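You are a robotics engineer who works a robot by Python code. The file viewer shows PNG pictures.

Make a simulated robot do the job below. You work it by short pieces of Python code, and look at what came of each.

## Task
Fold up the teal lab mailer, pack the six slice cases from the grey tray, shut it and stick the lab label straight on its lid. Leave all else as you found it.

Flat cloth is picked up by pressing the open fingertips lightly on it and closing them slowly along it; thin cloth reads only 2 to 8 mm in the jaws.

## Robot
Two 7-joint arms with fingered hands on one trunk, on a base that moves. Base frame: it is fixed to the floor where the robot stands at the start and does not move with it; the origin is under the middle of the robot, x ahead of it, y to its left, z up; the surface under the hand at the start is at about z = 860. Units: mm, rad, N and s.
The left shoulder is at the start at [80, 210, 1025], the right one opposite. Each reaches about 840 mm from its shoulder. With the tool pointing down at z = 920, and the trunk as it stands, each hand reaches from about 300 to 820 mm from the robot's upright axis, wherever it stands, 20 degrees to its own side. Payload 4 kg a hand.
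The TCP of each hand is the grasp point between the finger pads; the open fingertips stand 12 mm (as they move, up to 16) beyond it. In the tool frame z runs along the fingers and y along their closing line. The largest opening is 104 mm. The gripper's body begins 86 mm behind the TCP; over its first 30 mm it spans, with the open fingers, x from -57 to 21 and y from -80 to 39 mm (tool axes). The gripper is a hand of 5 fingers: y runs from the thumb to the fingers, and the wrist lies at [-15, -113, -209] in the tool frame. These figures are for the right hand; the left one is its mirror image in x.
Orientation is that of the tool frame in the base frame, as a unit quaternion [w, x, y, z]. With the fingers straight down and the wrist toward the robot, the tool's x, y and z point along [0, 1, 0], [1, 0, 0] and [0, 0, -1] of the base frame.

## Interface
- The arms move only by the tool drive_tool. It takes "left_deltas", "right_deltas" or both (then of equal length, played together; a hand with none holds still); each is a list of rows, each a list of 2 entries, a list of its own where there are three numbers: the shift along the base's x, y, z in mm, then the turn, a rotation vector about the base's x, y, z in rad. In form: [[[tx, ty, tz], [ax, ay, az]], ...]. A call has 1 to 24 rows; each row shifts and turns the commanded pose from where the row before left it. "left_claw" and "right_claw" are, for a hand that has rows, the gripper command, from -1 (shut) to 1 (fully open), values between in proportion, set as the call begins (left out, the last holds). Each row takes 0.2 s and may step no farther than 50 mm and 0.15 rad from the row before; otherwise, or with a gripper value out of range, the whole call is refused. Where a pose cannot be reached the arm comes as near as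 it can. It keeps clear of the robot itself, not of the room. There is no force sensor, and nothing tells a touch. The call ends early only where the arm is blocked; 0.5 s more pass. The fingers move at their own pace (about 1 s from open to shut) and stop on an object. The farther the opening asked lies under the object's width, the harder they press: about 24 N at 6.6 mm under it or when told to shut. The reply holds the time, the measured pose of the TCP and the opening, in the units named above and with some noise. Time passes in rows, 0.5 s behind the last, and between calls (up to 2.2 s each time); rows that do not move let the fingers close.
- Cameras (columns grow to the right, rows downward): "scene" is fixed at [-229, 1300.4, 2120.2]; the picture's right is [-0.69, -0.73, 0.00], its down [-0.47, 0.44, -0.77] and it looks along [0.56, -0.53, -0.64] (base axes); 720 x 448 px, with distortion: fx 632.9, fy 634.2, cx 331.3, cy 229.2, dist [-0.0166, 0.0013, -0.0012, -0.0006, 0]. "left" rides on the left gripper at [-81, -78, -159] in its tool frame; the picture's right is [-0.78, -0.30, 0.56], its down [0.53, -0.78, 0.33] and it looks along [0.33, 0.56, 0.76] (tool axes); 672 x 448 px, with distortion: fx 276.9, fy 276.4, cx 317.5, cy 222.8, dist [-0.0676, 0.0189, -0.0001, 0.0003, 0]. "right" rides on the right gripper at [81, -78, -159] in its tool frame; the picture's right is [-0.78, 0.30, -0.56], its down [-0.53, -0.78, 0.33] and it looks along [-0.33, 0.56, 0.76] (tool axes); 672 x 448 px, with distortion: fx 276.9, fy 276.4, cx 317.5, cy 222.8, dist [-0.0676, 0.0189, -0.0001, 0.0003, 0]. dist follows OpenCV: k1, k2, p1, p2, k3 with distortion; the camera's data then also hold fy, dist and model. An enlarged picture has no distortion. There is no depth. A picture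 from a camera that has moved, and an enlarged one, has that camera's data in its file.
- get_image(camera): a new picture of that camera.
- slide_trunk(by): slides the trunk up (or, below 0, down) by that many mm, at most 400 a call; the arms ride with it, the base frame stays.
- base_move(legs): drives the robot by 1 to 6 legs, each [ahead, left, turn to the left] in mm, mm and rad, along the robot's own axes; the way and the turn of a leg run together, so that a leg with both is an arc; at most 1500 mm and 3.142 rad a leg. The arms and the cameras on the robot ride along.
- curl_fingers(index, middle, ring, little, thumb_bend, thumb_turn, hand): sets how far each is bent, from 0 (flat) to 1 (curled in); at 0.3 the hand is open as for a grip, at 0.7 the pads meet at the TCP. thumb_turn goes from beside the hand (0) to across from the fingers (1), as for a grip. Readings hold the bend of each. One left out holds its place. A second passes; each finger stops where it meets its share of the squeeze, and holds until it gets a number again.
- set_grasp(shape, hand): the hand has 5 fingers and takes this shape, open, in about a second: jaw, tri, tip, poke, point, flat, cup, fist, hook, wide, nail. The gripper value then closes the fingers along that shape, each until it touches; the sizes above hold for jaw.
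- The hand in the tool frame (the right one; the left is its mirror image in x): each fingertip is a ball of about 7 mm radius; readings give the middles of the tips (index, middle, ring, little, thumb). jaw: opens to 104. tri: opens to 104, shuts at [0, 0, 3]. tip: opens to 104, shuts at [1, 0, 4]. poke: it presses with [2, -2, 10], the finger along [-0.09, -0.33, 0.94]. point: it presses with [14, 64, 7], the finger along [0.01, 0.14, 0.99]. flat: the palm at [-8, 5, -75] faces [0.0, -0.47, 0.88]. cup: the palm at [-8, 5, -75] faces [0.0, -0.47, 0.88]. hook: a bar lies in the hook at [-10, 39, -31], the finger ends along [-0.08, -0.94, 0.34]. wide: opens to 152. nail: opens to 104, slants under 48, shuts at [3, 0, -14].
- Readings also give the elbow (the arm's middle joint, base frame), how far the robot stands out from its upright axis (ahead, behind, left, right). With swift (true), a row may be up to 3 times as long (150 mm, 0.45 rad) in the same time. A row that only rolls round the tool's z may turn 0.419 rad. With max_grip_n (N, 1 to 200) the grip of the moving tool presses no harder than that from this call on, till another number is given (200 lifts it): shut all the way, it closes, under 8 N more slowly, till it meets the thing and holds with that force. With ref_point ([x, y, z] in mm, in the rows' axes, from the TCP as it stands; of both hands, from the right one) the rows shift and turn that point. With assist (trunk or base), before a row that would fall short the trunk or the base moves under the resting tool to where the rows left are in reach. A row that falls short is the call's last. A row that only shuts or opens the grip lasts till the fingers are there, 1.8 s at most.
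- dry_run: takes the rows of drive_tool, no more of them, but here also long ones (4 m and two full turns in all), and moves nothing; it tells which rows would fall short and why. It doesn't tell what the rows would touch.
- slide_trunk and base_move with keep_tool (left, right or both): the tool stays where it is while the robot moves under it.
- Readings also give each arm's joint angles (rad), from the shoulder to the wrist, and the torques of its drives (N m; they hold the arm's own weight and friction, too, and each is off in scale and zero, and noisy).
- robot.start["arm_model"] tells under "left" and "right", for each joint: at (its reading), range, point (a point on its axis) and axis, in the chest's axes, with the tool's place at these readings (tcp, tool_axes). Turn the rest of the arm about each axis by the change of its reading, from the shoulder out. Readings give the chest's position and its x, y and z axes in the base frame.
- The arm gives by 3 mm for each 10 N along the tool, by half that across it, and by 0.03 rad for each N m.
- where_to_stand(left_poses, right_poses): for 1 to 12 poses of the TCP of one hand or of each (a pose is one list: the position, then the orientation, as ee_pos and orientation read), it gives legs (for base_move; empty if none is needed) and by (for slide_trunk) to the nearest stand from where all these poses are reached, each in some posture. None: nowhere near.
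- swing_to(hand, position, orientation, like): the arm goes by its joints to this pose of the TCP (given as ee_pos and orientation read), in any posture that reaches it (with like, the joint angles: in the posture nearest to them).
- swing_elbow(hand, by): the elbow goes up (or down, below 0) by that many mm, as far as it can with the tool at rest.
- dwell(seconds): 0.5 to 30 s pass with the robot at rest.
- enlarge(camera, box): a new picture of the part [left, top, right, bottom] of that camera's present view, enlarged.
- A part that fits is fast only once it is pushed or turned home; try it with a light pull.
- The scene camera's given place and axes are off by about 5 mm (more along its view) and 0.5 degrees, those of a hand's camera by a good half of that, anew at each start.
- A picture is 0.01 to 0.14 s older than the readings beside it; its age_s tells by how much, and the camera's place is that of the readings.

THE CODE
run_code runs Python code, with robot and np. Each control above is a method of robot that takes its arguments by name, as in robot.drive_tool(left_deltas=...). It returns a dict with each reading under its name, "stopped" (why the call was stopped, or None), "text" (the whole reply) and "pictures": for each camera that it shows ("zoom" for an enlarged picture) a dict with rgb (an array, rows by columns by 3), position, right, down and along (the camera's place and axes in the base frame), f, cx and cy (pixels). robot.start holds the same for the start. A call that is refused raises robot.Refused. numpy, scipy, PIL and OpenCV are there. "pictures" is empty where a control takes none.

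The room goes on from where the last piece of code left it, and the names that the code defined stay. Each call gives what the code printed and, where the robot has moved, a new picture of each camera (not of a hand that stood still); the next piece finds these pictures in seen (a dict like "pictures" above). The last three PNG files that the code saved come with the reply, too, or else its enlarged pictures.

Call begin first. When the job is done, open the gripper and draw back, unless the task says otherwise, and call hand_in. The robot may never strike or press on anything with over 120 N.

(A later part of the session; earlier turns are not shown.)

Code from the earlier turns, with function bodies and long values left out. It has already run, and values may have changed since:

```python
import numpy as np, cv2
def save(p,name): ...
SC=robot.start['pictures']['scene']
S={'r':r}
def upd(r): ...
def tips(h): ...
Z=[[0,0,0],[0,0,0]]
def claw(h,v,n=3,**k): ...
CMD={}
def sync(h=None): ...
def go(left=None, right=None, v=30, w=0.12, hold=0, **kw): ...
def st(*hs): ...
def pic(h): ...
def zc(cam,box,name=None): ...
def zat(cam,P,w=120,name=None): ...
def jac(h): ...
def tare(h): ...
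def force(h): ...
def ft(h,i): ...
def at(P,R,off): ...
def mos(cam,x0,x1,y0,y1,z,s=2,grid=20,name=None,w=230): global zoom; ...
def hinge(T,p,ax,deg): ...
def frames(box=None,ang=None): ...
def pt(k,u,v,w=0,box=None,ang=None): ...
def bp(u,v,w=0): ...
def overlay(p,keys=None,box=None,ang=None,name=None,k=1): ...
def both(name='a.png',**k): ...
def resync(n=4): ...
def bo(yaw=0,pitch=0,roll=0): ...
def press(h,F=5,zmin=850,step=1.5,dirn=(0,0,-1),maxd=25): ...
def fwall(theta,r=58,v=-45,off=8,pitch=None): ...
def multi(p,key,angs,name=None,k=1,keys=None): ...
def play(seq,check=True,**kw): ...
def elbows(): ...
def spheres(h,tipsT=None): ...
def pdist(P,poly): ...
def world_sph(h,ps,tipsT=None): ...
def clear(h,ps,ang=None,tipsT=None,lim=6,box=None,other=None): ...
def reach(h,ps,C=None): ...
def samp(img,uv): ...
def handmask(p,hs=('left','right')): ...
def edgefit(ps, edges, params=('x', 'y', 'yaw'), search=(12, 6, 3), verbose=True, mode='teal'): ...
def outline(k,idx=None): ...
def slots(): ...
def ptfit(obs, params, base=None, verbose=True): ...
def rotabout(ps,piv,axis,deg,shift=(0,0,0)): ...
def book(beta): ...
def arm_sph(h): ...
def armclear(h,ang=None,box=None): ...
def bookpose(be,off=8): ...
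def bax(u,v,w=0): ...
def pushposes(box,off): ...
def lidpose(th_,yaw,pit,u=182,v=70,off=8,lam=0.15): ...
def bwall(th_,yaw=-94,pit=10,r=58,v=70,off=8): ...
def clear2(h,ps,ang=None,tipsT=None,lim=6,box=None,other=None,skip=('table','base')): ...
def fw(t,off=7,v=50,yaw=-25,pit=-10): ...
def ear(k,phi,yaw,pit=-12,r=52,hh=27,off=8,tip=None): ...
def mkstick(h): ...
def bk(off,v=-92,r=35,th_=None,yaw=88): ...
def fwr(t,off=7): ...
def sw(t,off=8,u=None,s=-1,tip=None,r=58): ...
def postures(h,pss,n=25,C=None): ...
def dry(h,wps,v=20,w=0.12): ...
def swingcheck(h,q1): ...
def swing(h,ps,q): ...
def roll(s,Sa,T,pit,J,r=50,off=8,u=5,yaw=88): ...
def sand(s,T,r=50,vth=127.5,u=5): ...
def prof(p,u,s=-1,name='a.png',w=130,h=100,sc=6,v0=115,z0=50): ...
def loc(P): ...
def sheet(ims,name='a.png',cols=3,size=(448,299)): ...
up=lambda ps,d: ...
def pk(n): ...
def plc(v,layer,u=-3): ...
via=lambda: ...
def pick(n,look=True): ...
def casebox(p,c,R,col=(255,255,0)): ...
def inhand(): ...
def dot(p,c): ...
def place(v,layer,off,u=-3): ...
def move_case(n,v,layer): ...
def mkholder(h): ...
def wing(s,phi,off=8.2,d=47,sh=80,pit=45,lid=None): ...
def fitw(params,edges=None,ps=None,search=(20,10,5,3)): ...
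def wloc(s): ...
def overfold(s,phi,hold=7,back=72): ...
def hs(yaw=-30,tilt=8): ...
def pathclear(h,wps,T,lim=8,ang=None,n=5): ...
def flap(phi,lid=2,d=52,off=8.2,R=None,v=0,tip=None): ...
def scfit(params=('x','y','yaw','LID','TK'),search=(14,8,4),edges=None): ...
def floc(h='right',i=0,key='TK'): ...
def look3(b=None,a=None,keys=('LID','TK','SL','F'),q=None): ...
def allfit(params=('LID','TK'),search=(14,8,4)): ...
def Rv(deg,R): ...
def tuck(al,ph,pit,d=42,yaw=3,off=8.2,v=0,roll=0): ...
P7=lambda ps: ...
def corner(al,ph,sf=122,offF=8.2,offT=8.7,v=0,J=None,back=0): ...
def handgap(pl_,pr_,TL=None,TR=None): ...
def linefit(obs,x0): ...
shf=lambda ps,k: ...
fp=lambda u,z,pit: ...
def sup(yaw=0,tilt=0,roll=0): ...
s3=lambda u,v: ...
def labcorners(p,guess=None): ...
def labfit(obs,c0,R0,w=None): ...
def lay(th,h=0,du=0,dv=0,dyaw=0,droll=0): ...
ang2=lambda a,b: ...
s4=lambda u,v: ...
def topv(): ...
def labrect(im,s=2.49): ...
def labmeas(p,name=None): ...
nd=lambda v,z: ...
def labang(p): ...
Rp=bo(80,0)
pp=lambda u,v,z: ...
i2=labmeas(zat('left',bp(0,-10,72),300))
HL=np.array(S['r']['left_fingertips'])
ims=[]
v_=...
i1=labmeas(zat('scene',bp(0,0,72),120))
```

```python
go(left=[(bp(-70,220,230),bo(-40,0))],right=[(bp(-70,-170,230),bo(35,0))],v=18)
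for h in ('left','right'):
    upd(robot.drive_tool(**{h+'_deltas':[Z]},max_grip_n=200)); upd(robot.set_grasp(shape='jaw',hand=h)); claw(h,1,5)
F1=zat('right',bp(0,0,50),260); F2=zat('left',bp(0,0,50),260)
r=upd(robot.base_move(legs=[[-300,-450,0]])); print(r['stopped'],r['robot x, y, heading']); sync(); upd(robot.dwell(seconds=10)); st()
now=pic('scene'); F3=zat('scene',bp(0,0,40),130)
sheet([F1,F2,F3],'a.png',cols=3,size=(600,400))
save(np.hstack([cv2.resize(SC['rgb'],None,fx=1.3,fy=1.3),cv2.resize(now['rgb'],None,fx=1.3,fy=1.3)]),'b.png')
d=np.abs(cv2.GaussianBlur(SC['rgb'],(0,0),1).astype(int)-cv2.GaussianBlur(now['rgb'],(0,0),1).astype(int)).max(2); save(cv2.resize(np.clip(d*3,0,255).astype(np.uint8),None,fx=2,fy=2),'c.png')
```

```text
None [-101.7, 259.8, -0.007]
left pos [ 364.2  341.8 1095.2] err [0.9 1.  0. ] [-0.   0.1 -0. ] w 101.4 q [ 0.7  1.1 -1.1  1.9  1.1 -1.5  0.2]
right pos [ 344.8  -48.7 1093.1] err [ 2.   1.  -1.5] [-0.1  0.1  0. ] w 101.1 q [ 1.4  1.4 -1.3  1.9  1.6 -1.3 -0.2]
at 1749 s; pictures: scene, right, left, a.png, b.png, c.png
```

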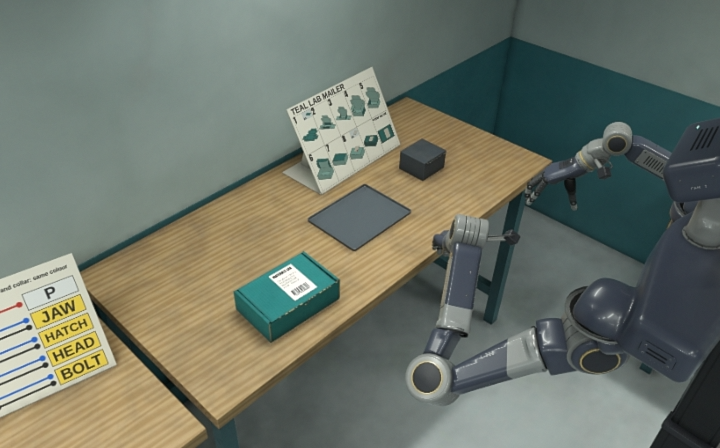

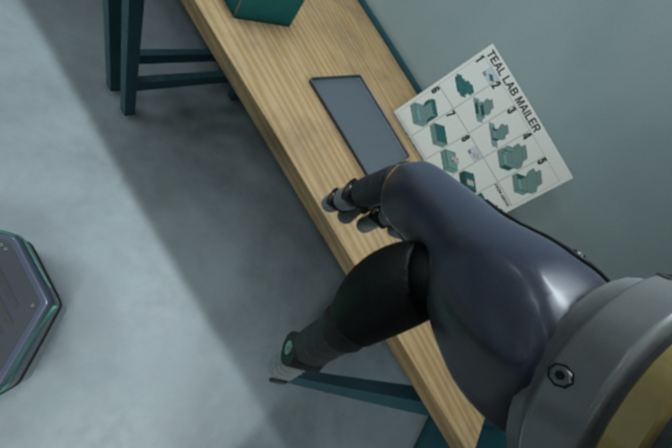

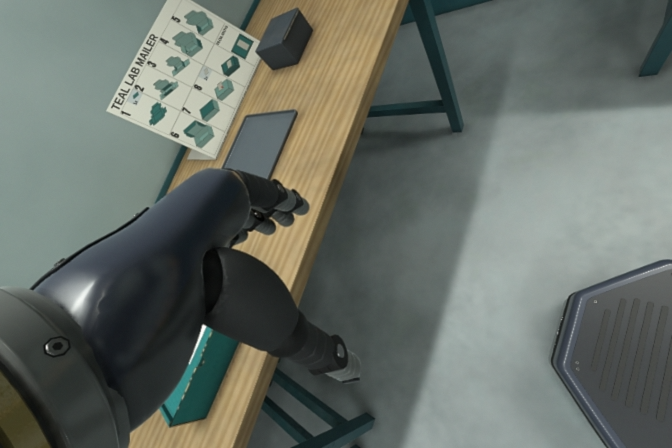

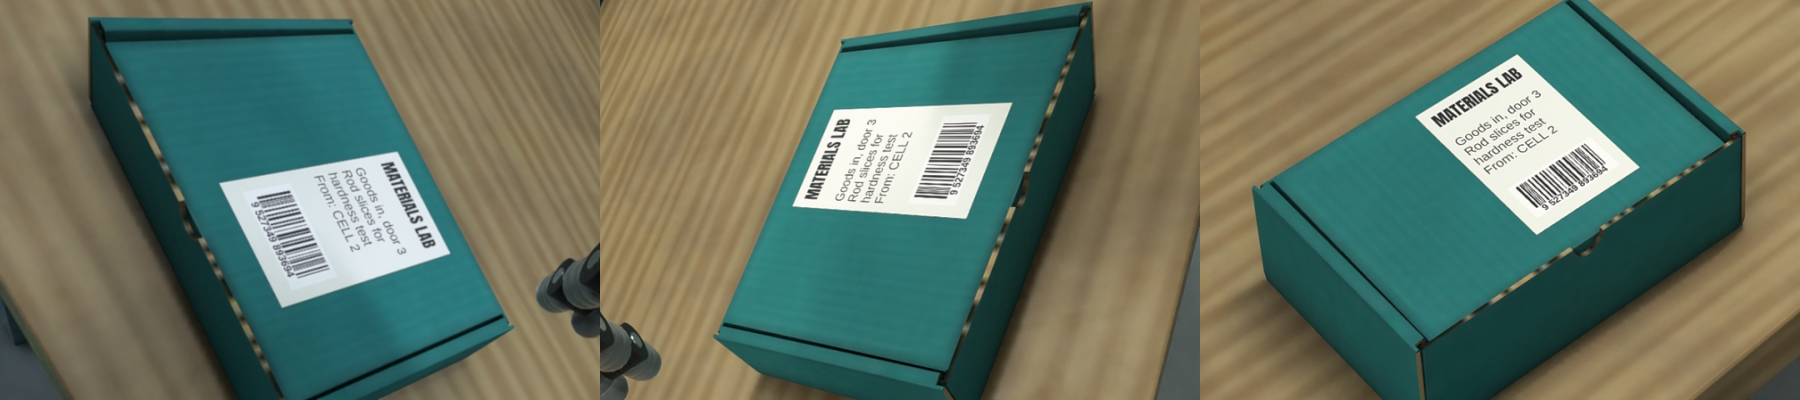

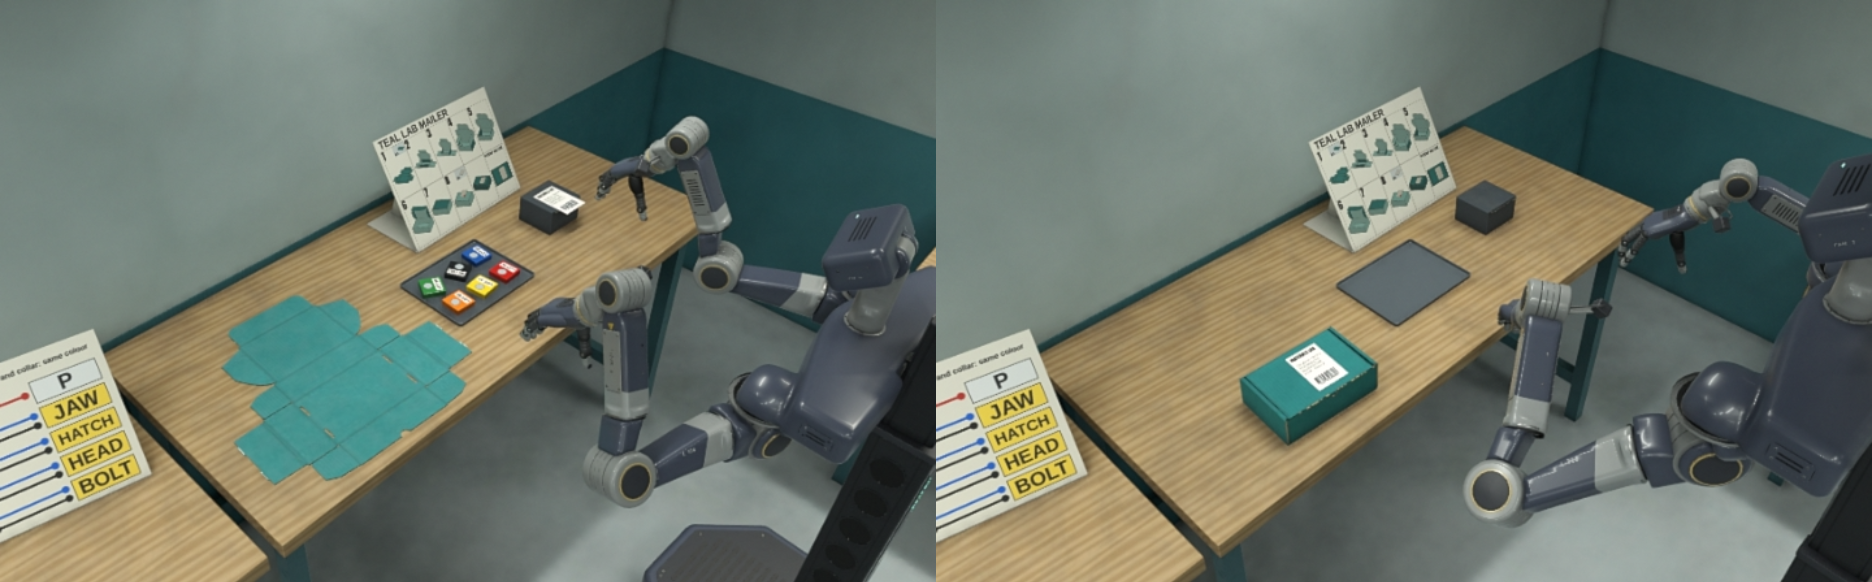

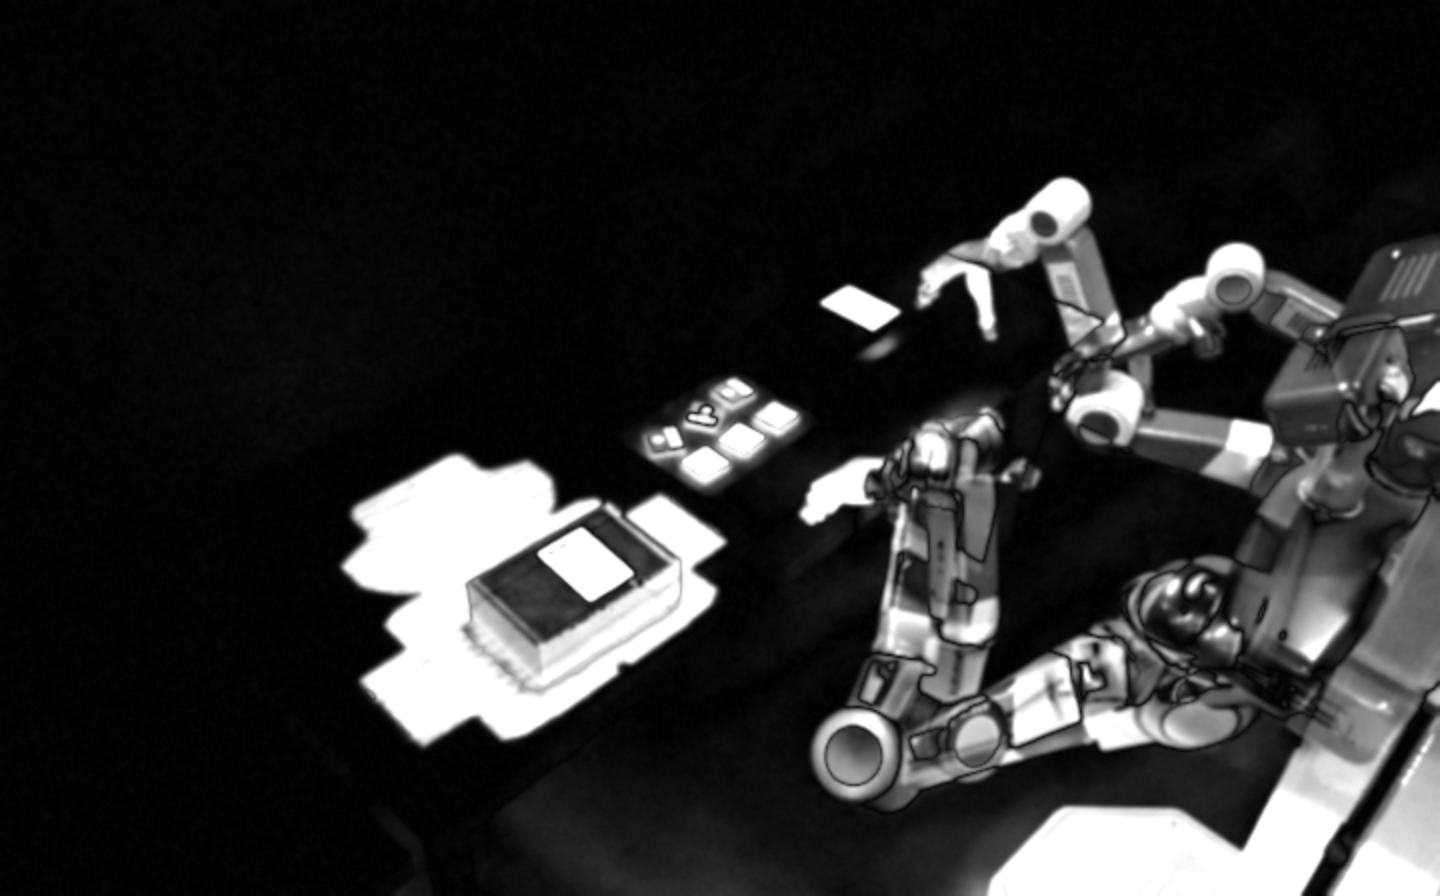

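Request:
hand_in()

```text
Handed in.
```

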